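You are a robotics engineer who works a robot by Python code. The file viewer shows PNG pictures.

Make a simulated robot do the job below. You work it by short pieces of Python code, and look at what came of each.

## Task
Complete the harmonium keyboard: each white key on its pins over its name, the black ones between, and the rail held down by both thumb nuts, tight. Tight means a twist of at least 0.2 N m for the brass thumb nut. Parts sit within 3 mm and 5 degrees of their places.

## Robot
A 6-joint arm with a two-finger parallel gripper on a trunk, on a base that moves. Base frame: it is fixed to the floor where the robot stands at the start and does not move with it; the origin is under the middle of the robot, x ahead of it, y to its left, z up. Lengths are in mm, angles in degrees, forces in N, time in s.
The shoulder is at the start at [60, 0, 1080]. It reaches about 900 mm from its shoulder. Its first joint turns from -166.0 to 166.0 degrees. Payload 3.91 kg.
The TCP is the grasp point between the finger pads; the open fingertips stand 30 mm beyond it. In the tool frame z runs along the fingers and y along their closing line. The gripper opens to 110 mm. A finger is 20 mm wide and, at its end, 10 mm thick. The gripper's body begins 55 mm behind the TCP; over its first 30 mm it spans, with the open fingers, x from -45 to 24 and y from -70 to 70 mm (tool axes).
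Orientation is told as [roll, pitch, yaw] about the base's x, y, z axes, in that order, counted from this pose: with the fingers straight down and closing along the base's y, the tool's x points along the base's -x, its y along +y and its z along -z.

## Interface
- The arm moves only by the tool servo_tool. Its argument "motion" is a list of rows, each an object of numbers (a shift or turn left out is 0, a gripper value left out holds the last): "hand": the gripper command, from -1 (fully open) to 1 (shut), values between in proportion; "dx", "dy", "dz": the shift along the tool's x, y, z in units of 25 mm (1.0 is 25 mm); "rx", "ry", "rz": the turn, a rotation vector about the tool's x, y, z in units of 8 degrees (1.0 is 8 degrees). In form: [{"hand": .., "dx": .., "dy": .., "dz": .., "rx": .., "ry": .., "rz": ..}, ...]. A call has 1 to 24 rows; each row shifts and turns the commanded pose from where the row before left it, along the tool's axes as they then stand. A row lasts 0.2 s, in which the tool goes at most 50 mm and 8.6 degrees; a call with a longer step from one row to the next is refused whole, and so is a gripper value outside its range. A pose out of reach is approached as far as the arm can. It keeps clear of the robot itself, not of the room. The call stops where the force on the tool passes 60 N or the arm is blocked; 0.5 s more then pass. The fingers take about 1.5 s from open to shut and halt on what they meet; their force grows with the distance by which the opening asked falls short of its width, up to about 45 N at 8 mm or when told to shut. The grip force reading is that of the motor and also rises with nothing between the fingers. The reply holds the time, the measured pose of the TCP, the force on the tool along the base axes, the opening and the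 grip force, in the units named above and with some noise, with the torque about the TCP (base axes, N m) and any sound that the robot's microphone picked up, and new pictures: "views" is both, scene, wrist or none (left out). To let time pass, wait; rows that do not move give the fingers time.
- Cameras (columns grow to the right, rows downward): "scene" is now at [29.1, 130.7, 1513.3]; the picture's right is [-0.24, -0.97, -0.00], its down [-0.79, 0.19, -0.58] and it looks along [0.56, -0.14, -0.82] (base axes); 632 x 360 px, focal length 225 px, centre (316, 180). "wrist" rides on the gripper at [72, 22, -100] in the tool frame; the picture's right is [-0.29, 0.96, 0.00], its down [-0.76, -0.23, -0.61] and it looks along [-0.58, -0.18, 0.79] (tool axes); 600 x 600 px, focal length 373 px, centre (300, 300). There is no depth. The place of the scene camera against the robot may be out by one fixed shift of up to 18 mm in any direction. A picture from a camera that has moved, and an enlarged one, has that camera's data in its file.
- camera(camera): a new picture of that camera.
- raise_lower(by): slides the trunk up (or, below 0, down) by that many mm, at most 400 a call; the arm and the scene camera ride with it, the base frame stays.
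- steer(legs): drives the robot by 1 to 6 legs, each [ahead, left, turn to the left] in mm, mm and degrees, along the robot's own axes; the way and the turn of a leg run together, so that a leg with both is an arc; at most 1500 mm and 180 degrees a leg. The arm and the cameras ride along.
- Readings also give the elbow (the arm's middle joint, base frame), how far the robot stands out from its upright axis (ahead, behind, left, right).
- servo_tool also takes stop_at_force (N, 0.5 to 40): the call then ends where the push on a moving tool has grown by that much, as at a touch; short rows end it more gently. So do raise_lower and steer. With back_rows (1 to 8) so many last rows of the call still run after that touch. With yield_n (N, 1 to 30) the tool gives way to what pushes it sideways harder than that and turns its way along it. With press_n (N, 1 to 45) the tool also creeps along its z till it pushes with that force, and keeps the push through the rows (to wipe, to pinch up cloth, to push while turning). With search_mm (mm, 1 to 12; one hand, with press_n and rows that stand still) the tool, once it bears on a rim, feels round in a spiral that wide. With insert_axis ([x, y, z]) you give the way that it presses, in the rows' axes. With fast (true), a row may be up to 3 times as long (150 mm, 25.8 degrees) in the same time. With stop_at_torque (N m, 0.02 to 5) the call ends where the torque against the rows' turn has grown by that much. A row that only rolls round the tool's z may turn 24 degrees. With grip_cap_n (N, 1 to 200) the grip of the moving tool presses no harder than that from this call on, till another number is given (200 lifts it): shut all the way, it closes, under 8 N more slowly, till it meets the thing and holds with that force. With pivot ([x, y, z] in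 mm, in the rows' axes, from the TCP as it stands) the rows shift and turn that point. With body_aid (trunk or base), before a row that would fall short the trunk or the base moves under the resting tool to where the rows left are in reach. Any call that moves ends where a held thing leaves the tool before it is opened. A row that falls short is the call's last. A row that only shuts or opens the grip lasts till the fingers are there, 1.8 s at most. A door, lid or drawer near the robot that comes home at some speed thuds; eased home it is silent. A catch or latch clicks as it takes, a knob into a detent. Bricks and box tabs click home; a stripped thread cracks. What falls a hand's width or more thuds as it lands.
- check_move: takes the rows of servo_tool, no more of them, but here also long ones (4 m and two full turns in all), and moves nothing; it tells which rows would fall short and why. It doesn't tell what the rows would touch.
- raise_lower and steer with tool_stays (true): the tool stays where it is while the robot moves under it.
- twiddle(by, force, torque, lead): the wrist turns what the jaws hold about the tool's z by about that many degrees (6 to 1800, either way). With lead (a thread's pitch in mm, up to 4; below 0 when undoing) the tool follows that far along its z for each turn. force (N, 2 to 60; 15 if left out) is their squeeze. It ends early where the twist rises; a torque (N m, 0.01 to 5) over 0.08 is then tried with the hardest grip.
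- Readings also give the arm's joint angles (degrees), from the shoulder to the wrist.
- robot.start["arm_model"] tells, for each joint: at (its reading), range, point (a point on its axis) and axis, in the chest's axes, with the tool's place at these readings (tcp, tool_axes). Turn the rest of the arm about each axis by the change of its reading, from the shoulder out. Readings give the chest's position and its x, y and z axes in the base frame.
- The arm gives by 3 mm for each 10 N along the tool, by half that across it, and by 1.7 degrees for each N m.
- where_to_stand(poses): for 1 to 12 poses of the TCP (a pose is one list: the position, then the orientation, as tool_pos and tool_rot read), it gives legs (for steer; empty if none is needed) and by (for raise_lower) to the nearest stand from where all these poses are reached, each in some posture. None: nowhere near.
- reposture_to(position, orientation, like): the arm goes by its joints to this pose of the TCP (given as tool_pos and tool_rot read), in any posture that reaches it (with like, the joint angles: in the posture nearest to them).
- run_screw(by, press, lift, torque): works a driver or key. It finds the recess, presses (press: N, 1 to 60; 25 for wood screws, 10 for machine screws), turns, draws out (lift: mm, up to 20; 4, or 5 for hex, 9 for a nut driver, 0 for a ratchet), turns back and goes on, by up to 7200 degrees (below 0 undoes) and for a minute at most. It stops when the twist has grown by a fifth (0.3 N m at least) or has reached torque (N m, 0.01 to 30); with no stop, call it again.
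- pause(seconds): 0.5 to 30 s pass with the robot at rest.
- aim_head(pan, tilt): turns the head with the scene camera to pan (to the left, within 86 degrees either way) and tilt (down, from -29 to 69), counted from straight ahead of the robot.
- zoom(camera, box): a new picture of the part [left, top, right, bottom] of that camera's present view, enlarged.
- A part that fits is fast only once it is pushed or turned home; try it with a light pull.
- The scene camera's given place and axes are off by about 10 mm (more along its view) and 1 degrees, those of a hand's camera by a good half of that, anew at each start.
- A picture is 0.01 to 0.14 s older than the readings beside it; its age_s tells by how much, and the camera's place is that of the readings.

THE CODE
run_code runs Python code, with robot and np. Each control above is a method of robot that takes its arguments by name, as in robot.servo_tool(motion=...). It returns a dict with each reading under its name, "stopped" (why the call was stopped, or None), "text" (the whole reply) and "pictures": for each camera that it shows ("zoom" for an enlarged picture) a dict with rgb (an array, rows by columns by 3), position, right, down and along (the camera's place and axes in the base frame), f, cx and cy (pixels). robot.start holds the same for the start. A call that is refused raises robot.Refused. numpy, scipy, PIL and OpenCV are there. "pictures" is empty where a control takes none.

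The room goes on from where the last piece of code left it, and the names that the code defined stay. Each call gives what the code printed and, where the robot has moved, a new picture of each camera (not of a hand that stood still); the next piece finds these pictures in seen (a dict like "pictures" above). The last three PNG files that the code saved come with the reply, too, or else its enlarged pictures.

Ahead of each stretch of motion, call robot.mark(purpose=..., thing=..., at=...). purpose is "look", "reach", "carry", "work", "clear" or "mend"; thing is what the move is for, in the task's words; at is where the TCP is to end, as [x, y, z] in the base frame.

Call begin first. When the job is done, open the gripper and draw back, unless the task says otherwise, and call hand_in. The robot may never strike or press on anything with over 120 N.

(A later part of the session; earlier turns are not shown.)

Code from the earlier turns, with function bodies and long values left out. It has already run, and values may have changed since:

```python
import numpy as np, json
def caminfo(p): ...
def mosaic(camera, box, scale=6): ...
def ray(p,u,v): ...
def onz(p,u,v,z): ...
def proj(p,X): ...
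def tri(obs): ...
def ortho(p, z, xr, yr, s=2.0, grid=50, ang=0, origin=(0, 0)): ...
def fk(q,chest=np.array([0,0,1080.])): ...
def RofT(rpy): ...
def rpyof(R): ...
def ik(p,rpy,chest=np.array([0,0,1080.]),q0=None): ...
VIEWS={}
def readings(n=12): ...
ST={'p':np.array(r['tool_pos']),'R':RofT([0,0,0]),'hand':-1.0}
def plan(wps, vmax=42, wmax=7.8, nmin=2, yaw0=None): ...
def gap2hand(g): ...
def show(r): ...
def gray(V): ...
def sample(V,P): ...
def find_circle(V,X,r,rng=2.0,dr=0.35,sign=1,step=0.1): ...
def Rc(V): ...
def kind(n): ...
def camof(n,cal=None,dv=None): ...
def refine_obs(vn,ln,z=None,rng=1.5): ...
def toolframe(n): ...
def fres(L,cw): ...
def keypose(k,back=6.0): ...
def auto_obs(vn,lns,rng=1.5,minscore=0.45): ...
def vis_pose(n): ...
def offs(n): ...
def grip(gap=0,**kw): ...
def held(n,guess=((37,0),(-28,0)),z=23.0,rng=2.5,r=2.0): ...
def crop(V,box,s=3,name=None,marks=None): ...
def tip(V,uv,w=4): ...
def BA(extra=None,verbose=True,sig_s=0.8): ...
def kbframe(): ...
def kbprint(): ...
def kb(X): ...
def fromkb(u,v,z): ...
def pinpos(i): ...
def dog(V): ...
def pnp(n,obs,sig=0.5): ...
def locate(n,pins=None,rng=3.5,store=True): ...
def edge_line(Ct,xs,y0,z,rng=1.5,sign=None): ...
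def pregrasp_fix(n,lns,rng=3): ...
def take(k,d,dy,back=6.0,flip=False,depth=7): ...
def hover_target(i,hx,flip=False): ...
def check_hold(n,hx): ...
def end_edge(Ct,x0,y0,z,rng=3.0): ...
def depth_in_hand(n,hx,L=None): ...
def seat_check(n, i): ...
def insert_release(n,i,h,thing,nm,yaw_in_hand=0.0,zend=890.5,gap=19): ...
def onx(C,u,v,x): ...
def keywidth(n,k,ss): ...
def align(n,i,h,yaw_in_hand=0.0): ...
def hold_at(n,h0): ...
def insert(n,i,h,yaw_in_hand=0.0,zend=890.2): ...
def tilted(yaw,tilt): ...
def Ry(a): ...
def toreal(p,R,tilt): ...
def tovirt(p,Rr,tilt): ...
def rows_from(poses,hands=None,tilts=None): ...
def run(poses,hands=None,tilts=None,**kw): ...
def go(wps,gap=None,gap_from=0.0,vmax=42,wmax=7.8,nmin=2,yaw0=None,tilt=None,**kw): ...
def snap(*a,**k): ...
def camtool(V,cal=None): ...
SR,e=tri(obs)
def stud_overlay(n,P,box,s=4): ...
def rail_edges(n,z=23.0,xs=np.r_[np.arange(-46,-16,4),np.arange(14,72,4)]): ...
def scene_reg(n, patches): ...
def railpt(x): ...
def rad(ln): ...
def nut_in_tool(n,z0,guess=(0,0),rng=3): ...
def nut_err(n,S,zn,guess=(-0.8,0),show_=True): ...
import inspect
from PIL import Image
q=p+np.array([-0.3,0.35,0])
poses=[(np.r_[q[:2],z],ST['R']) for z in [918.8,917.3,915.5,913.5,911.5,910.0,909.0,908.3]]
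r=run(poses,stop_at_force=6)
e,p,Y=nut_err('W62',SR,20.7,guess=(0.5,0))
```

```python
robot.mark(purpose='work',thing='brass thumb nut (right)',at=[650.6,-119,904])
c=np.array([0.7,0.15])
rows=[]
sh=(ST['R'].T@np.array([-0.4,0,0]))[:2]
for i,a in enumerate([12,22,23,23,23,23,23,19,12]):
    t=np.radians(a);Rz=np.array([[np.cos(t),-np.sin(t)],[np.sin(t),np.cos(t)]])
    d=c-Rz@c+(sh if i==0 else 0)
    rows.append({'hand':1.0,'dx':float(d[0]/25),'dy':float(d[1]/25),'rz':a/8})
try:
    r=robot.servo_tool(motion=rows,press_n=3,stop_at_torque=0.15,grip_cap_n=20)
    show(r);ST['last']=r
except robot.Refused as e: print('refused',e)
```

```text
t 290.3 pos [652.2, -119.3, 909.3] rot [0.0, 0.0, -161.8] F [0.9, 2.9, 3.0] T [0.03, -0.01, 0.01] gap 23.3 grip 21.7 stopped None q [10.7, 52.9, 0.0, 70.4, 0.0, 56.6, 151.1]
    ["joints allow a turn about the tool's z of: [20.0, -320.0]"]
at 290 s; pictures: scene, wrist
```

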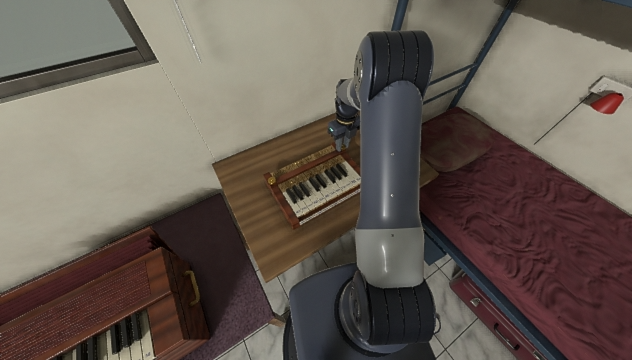

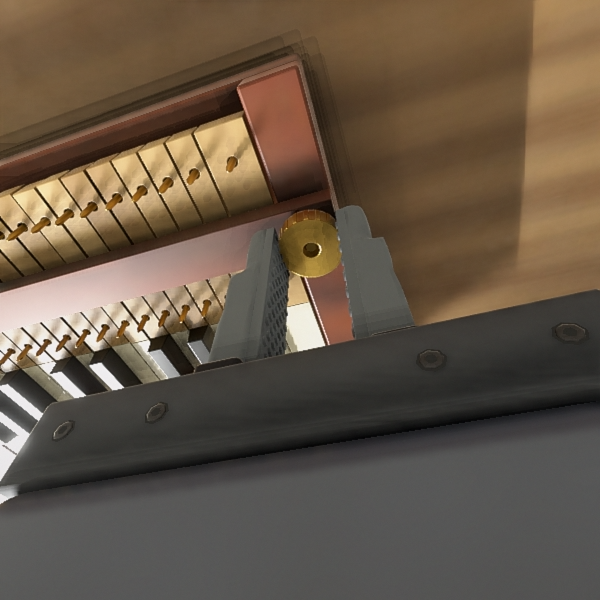

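```python
V=snap('W63',settle=False,save=False)
Y=nut_in_tool('W63',20.7,guess=(0.8,0.1))
crop(VIEWS['W63'],(720,560,1120,900),3,'c.png')
```

```text
nut in tool [ 2.03  0.4  18.58] hole score 0.98 rim score 0.31
at 290 s; pictures: c.png
```

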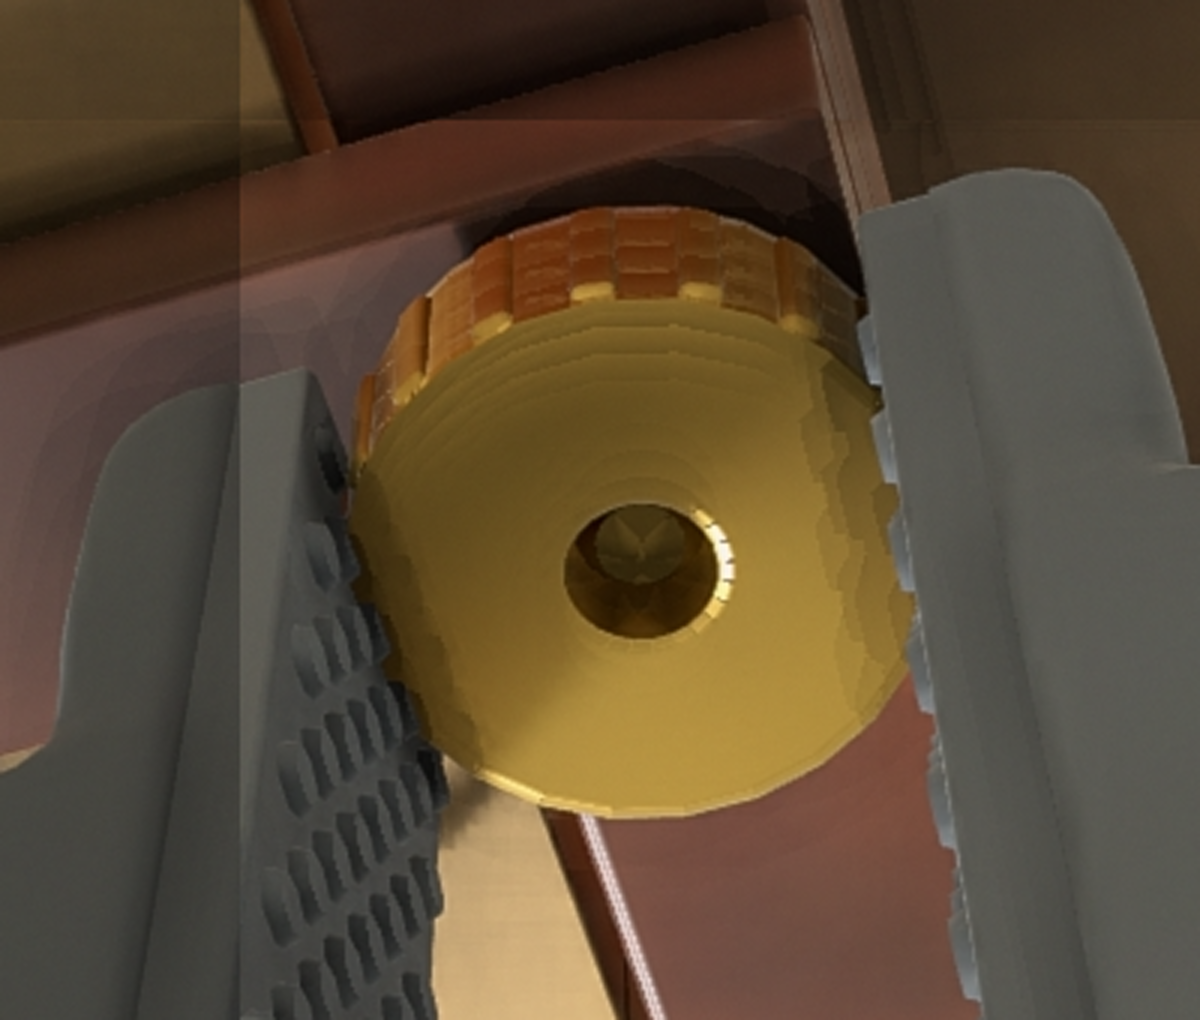

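```python
h=gap2hand(34)
rows=[{'hand':h}]
angs=[14,23,24,24,24,24,22,17,11]
for i,a in enumerate(angs):
    rows.append({'hand':h,'rz':-a/8})
R=RofT(ST['last']['tool_rot'])
d=R.T@(np.array([651.4,-118.6,909.3])-np.array(ST['last']['tool_pos']))
rows[1]['dx']=float(d[0]/25);rows[1]['dy']=float(d[1]/25)
r=robot.servo_tool(motion=rows,grip_cap_n=200);show(r);ST['last']=r
ST['p']=np.array(r['tool_pos']);ST['R']=RofT(r['tool_rot']);ST['hand']=h
V=snap('W64',settle=False,save=False)
Y=nut_in_tool('W64',20.7,guess=(0.3,0.0))
e,p,Y2=nut_err('W64',SR,Y[2],guess=tuple(Y[:2]))
```

```text
t 292.9 pos [648.5, -118.7, 908.6] rot [0.0, -0.1, 21.1] F [0.2, -0.2, 0.2] T [0.01, 0.02, 0.02] gap 34.2 grip 0.0 stopped None q [10.7, 52.7, 0.0, 71.0, 0.1, 56.3, -31.8]
    ["joints allow a turn about the tool's z of: [200.0, -140.0]"]
nut in tool [-1.56 -1.35 20.56] hole score 1.02 rim score 0.76
located with 11 tips rms 0.22 dv [-0.47  1.39 -0.14  0.07 -0.11 -0.15] ['F13', 'F14', 'F15', 'F16', 'F17', 'F18', 'K12', 'K13', 'K14', 'K16', 'K17']
hole in tool [-1.56 -1.35 20.56] 1.02 tcp [ 578.73 -315.36  907.95] [ 0.12 -0.26 21.04] nut bottom - stud top (u,v,z) [ -0.05   0.3  -11.38] cmd-vis [-0.09 -0.57  0.65]
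at 293 s; pictures: scene, wrist, c.png
```

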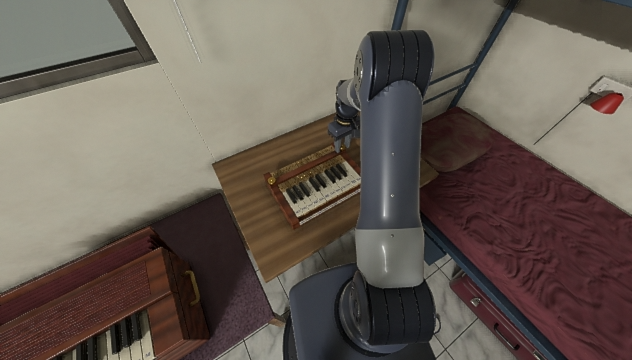

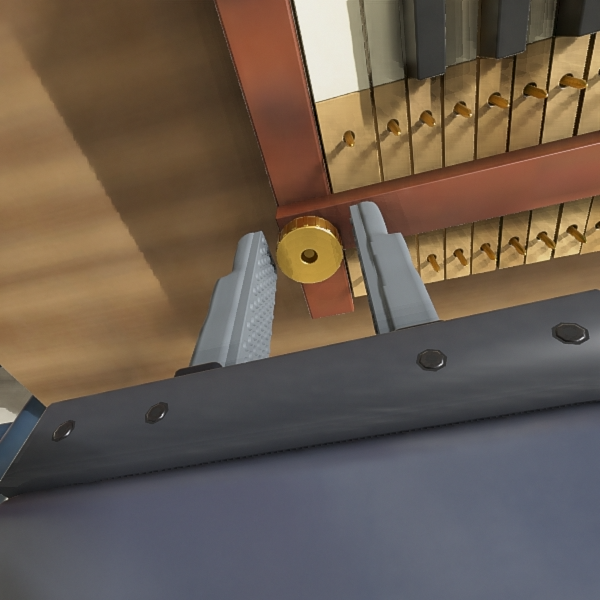

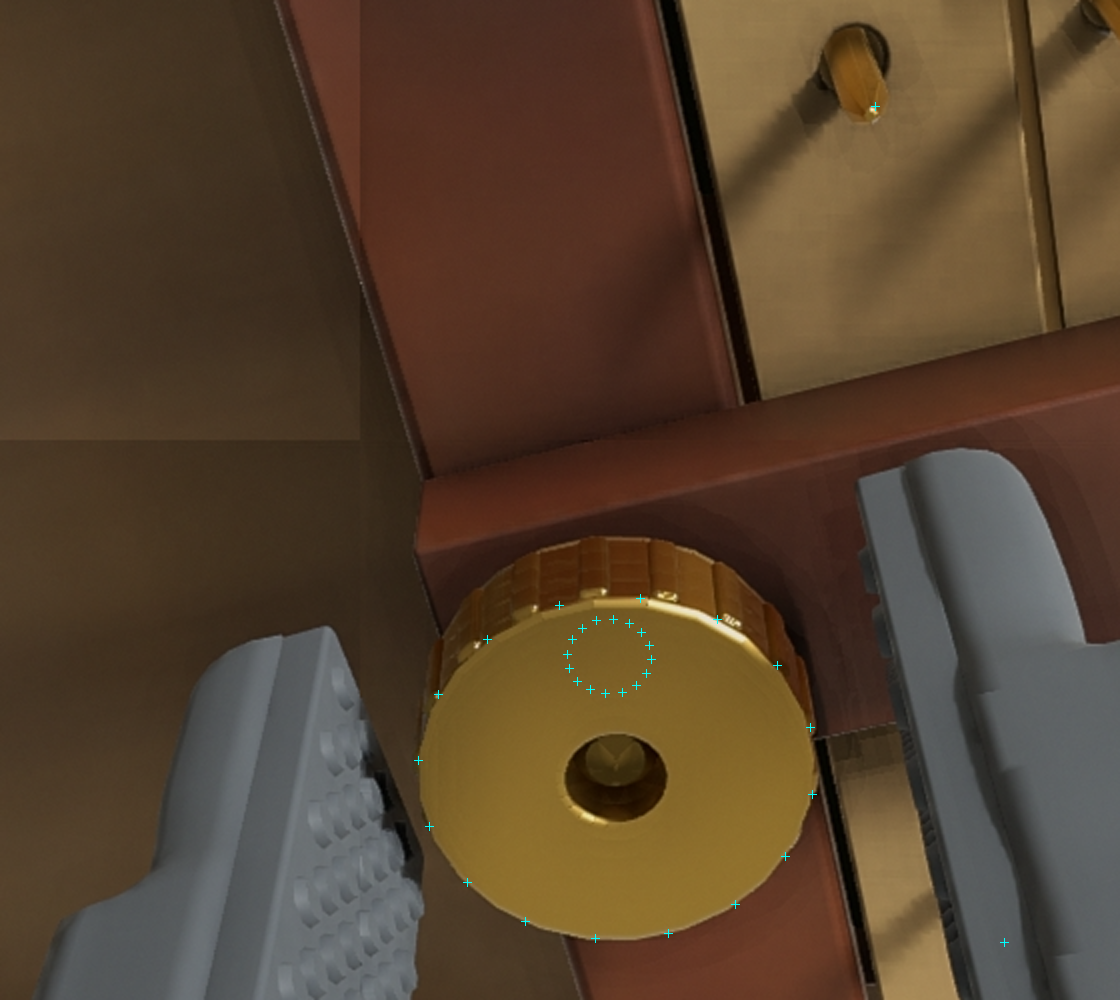

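```python
r=robot.servo_tool(motion=[{'hand':h,'dx':float(-1.5/25),'dy':float(-1.3/25)}]);show(r);ST['last']=r
V=snap('W65',settle=False,save=False)
Y=nut_in_tool('W65',20.6,guess=(0,0))
if np.hypot(*Y[:2])<1.0:
    r=robot.twiddle(by=1800,force=15,torque=0.33,lead=1.0);show(r);ST['last']=r
```

```text
t 293.5 pos [651.3, -119.3, 906.9] rot [0.0, -0.1, 20.8] F [0.3, -0.5, 0.1] T [0.03, 0.0, 0.0] gap 34.2 grip 0.0 stopped None q [10.7, 53.0, 0.0, 70.5, 0.1, 56.5, -31.6]
    ["joints allow a turn about the tool's z of: [200.0, -140.0]"]
nut in tool [-0.33  0.36 20.09] hole score 1.02 rim score 0.77
t 353.8 pos [651.0, -119.4, 907.1] rot [0.2, 0.1, -159.6] F [-0.3, 0.5, -0.1] T [0.04, 0.03, -0.01] gap 37.6 grip 0.1 stopped None q [10.6, 53.0, 0.0, 70.6, 0.0, 56.0, 148.9]
    ['mean force: [0.33, 0.15, -0.09]', 'fingers rolled: 1080.0', 'strokes: 7']
at 354 s; pictures: scene, wrist, 992_zoom.png, 993_zoom.png, 994_zoom.png
```

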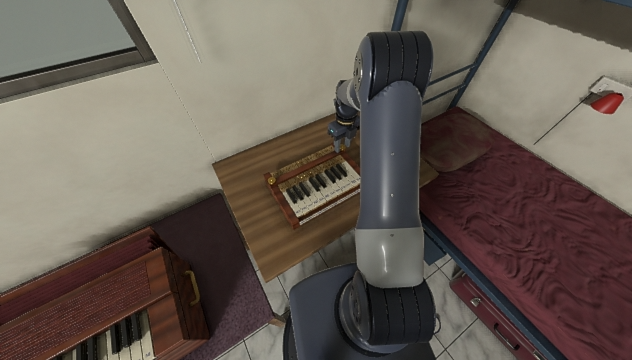

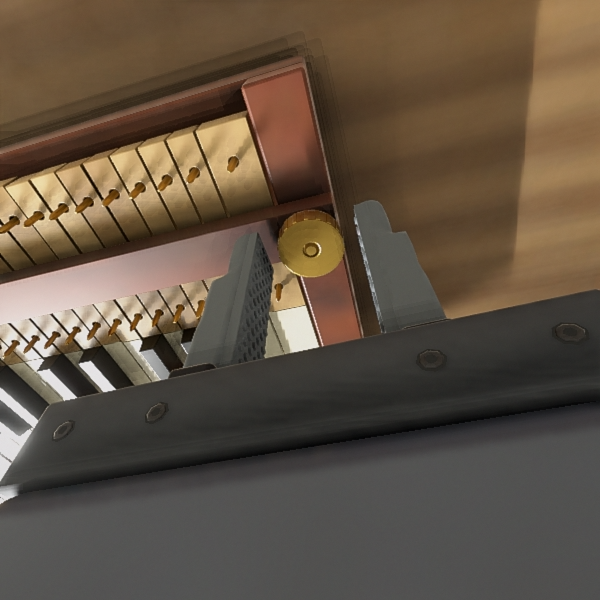

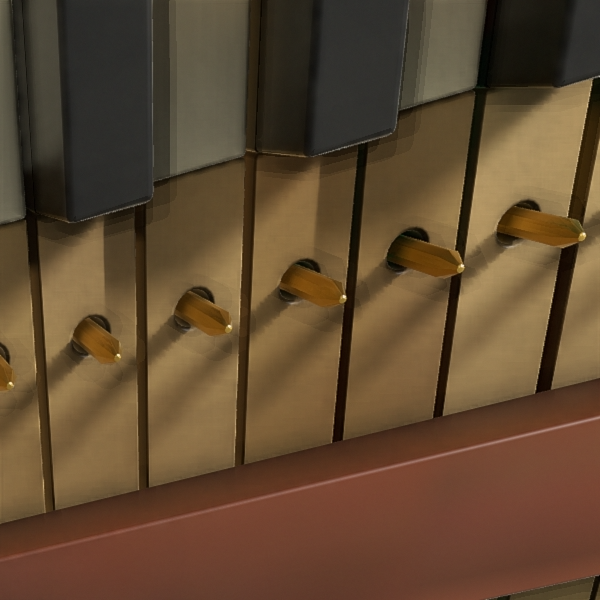

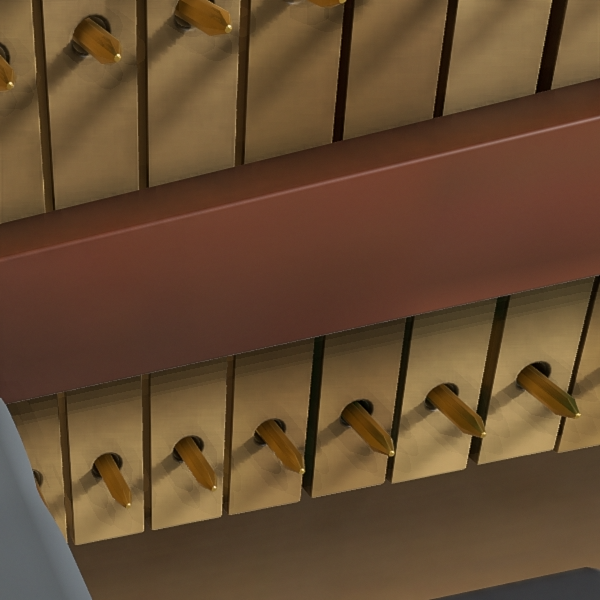

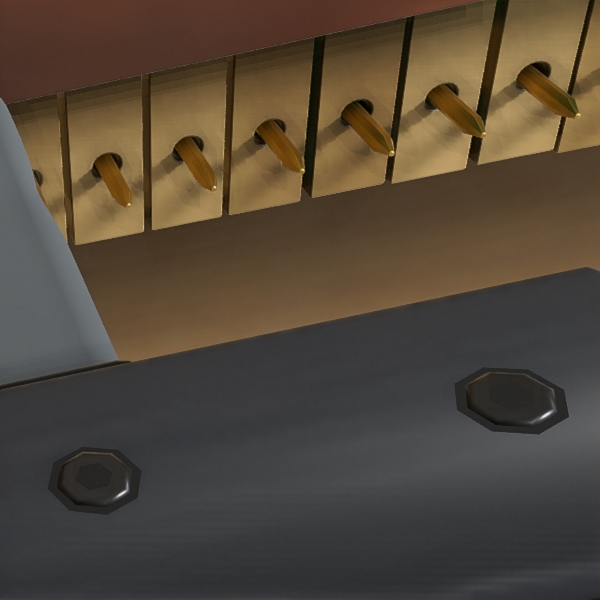

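```python
print(ST['last']['text'])
V=snap('W66',settle=False,save=False)
Y=nut_in_tool('W66',22,guess=(0,0))
crop(VIEWS['W66'],(720,560,1120,900),3,'c.png')
```

```text
t: 353.8
tool_pos: [651.0, -119.4, 907.1]
tool_rot: [0.2, 0.1, -159.6]
ft_force: [-0.3, 0.5, -0.1]
mean force: [0.33, 0.15, -0.09]
wrist_torque: [0.04, 0.03, -0.01]
finger_gap: 37.6
grasp_force: 0.1
joint angles: [10.6, 53.0, 0.0, 70.6, 0.0, 56.0, 148.9]
elbow: [389.1, -72.0, 1325.8]
trunk travel left (down, up): [-520.0, 70.0]
robot x, y, heading: [64.8, -18.7, -0.1]
stands out: [689.0, 296.0, 296.0, 296.0]
chest position: [63.6, -19.9, 1079.8]
chest axes: [[1.0, 0.0, -0.0011], [0.0, 1.0, -0.0002], [0.0011, 0.0002, 1.0]]
head pan, tilt: [-13.8, 54.7]
fingers rolled: 1080.0
strokes: 7
nut in tool [9.700e-01 2.000e-02 2.047e+01] hole score 0.93 rim score 0.44
at 354 s; pictures: c.png
```

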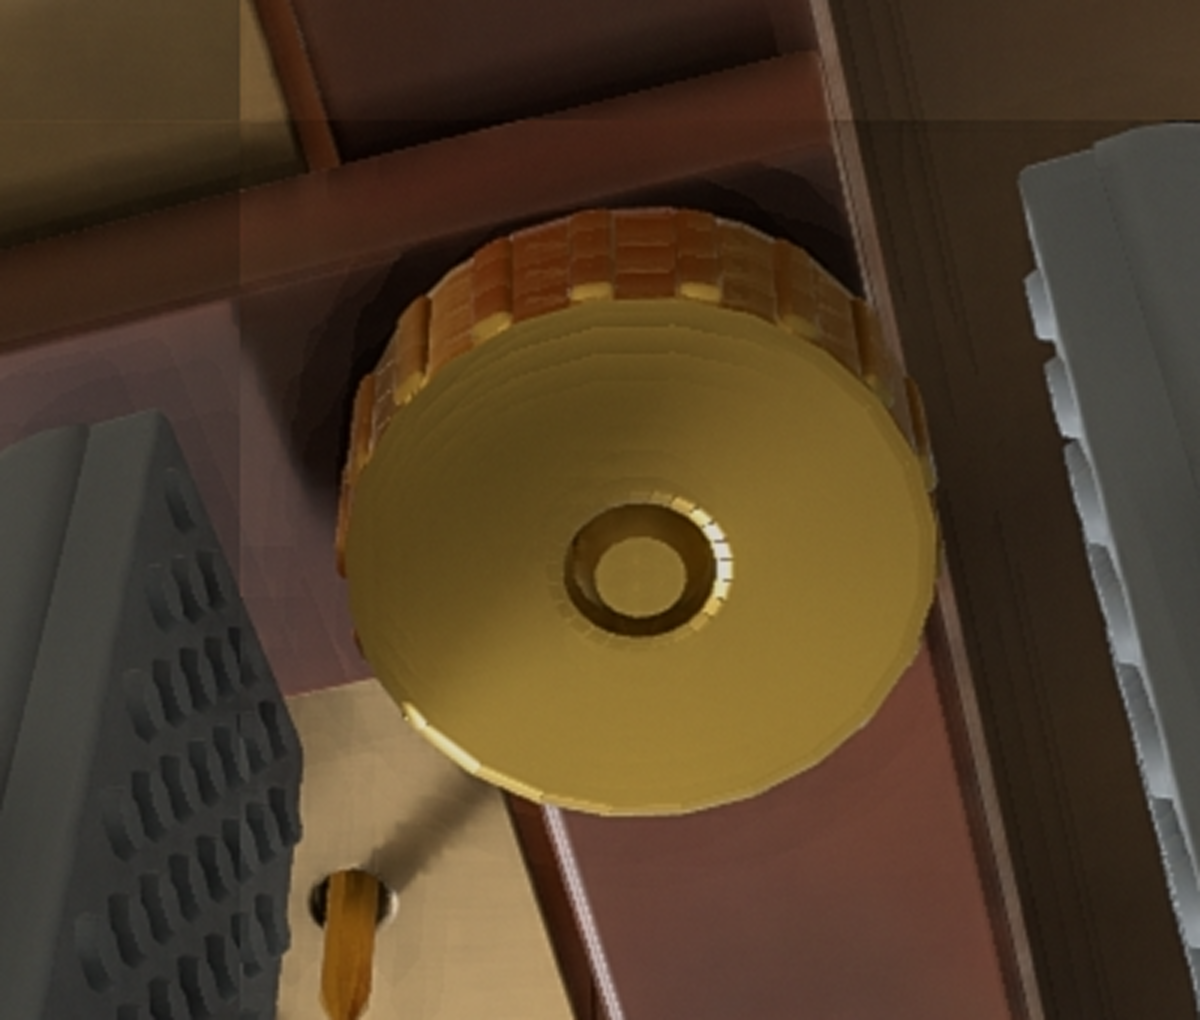

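```python
r=robot.twiddle(by=900,force=15,torque=0.33,lead=1.0);show(r);ST['last']=r
V=snap('W67',settle=False,save=False)
crop(VIEWS['W67'],(620,460,1220,1000),2,'c.png')
```

```text
t 411.6 pos [649.5, -118.6, 908.5] rot [-0.3, -0.3, -51.1] F [-0.2, -0.7, 0.0] T [-0.03, -0.01, -0.02] gap 37.2 grip 0.2 stopped the twist at the wrist rose to the torque asked for q [10.3, 52.8, 0.0, 70.6, -0.6, 56.4, 41.1]
    ['mean force: [0.12, -0.1, 0.01]', 'fingers rolled: 606.0', 'strokes: 6', 'stopped: the twist at the wrist rose to the torque asked for']
at 412 s; pictures: scene, wrist, c.png
```

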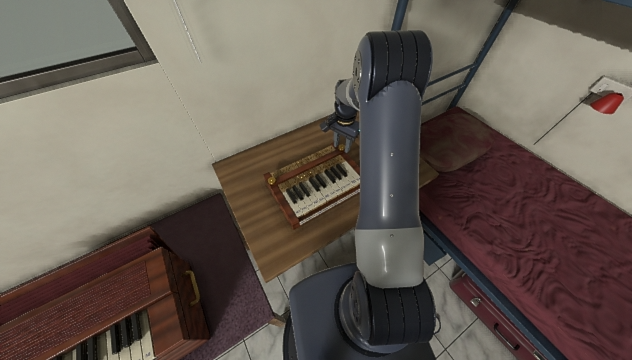

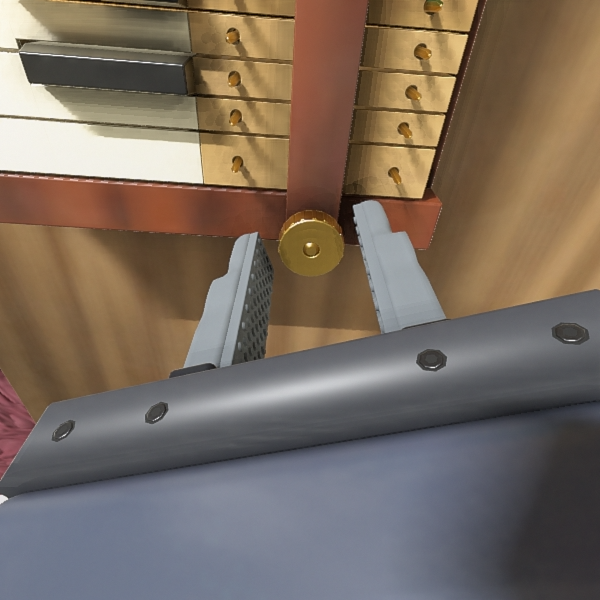

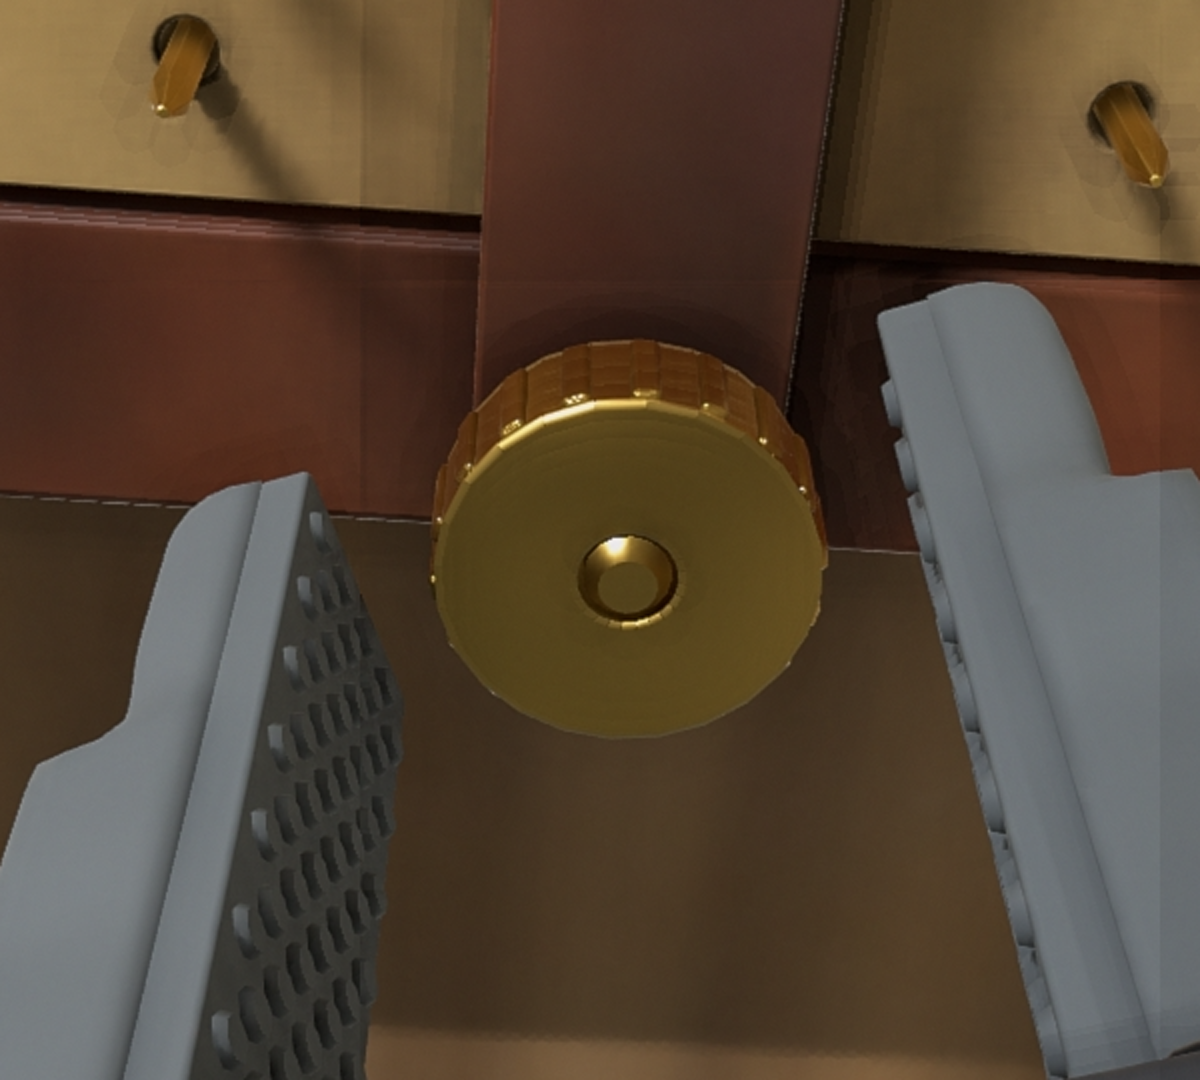

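```python
Y=nut_in_tool('W67',23,guess=(-0.5,0))
try:
    e,p,Y2=nut_err('W67',SR,Y[2],guess=tuple(Y[:2]),show_=False)
    print('nut bottom z',SR[2]+e[2])
except Exception as ex: print(ex)
# check of the drawing-back path (moves nothing)
r=ST['last'];ST['p']=np.array(r['tool_pos']);ST['R']=RofT(r['tool_rot']);ST['hand']=gap2hand(r['finger_gap'])
for end in [[560,-230,1040,-20],[520,-300,1040,-40]]:
    poses=plan([[649.5,-118.6,945,-51.1],end])
    print(len(poses),robot.check_move(motion=rows_from(poses))['text'])
M=mosaic('scene',[240,110,400,240],5) if False else None
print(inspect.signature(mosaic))
```

```text
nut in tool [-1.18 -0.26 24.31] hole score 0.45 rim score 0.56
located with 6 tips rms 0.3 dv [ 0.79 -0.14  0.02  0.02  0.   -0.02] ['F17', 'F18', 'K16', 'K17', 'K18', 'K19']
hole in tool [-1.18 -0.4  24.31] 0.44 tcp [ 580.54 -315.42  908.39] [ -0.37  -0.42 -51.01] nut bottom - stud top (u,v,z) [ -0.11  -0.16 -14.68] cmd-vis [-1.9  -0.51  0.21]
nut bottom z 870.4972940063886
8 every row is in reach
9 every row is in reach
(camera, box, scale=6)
at 412 s; pictures: scene, wrist
```

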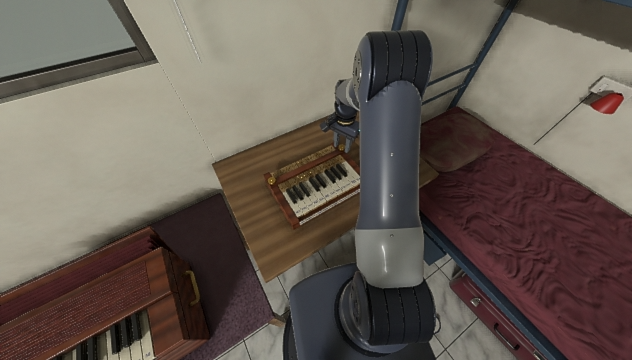

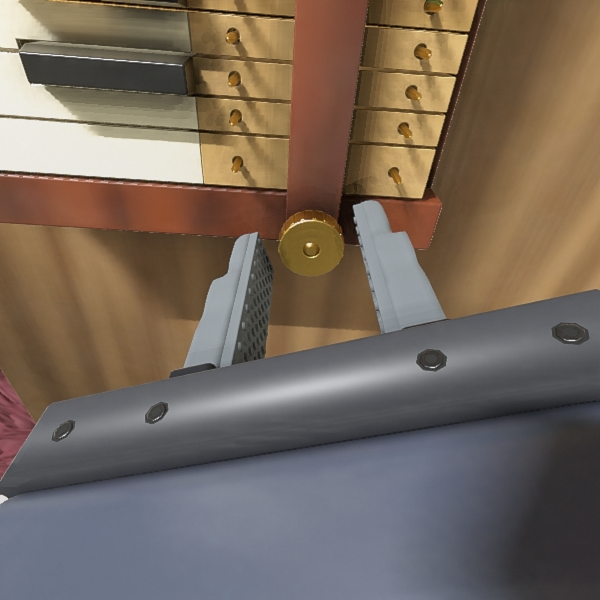

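```python
end=[490,-70,1060,10]
robot.mark(purpose='clear',thing='brass thumb nut (right)',at=end[:3])
wps=[[649.5,-118.6,945,-51.1],end]
print(robot.check_move(motion=rows_from(plan(wps)))['text'])
r=go(wps,gap=110,gap_from=0.3)
V=mosaic('wrist',[0,0,600,400],3);Image.fromarray(V['rgb']).save('final_w.png')
S=mosaic('scene',[250,135,376,235],6);Image.fromarray(S['rgb']).save('final_s.png')
```

```text
every row is in reach
rows 11 aim [ 490.  -70. 1060.]
t 414.9 pos [491.1, -70.5, 1059.4] rot [-0.1, -0.2, 10.1] F [0.2, -0.3, 0.3] T [-0.04, 0.01, 0.01] gap 109.9 grip 0.1 stopped None q [7.7, 17.5, 0.0, 98.1, 0.0, 64.2, -17.8]
    ["joints allow a turn about the tool's z of: [190.0, -150.0]"]
at 415 s; pictures: scene, wrist, final_w.png, final_s.png
```

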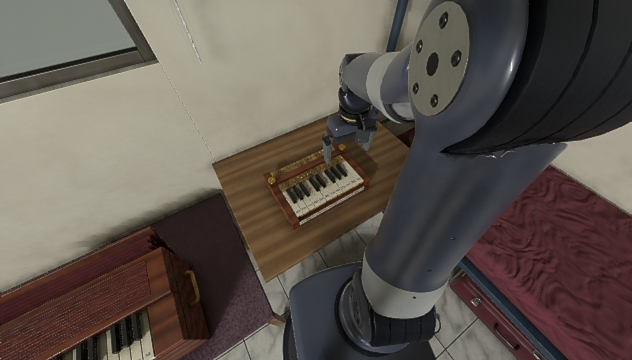

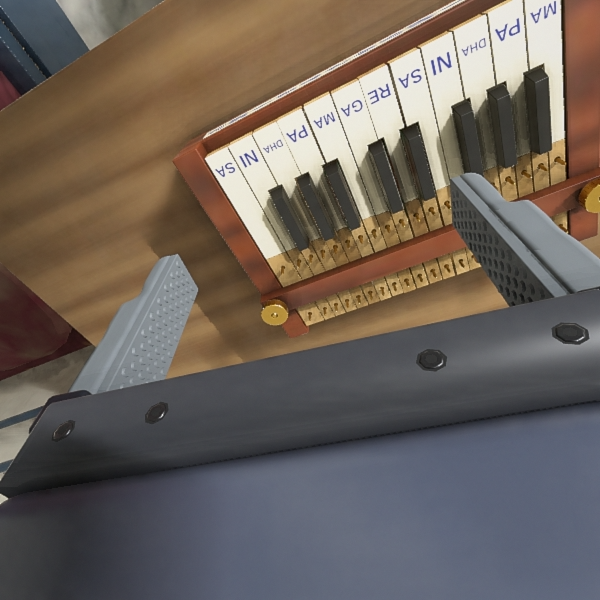

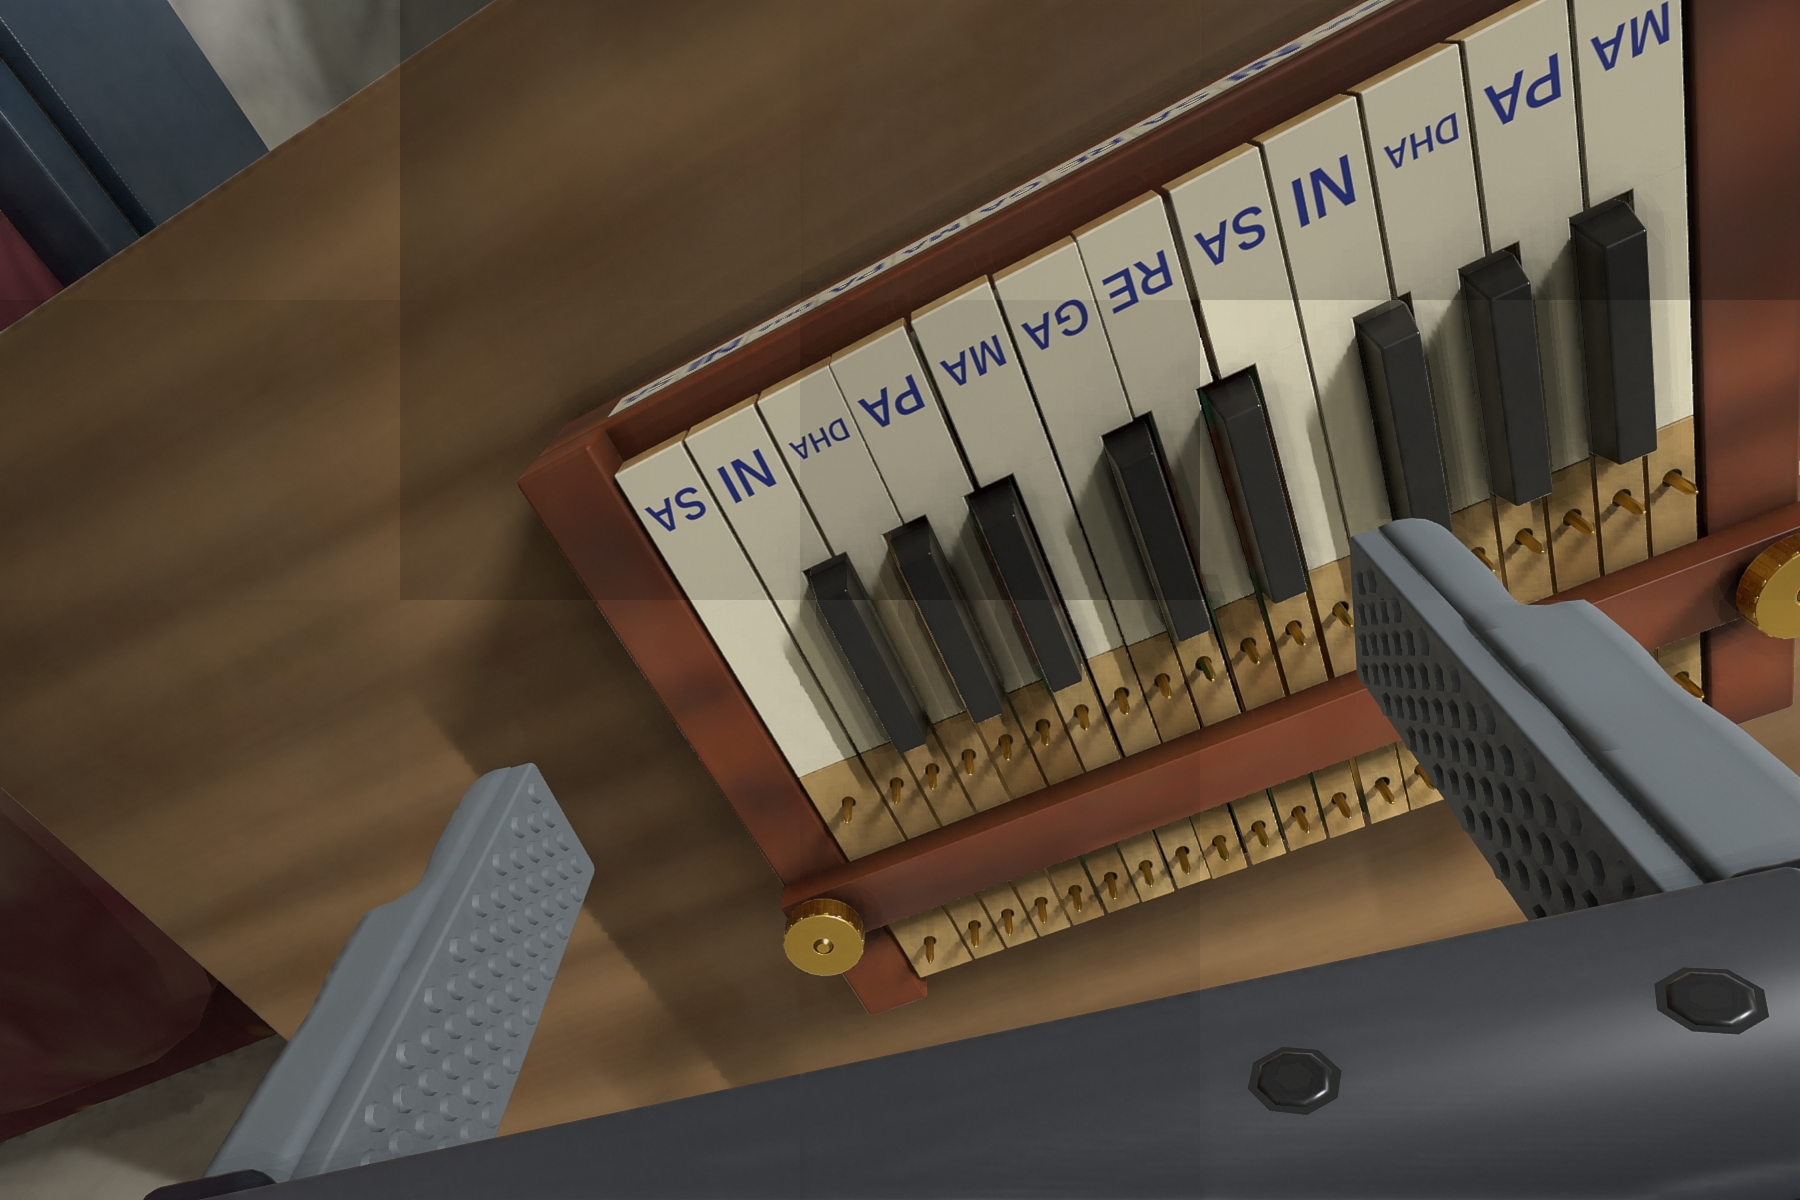

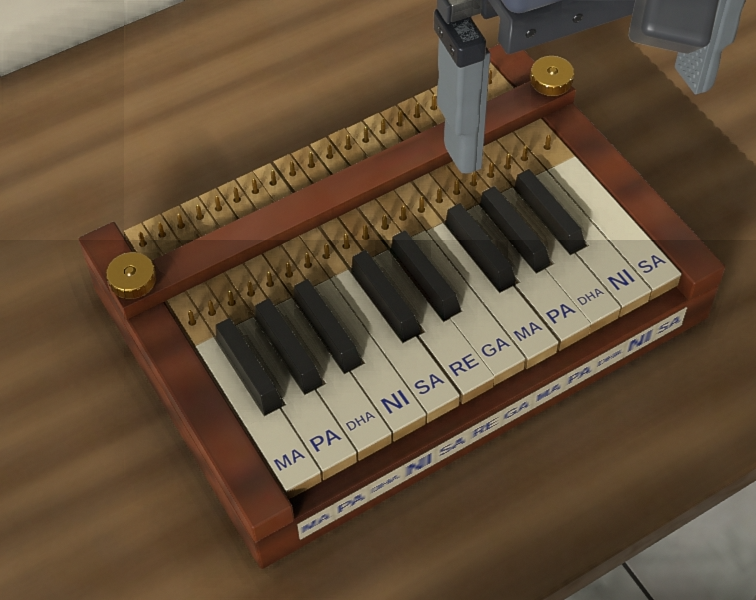

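Request:
hand_in()

```text
Handed in.
```

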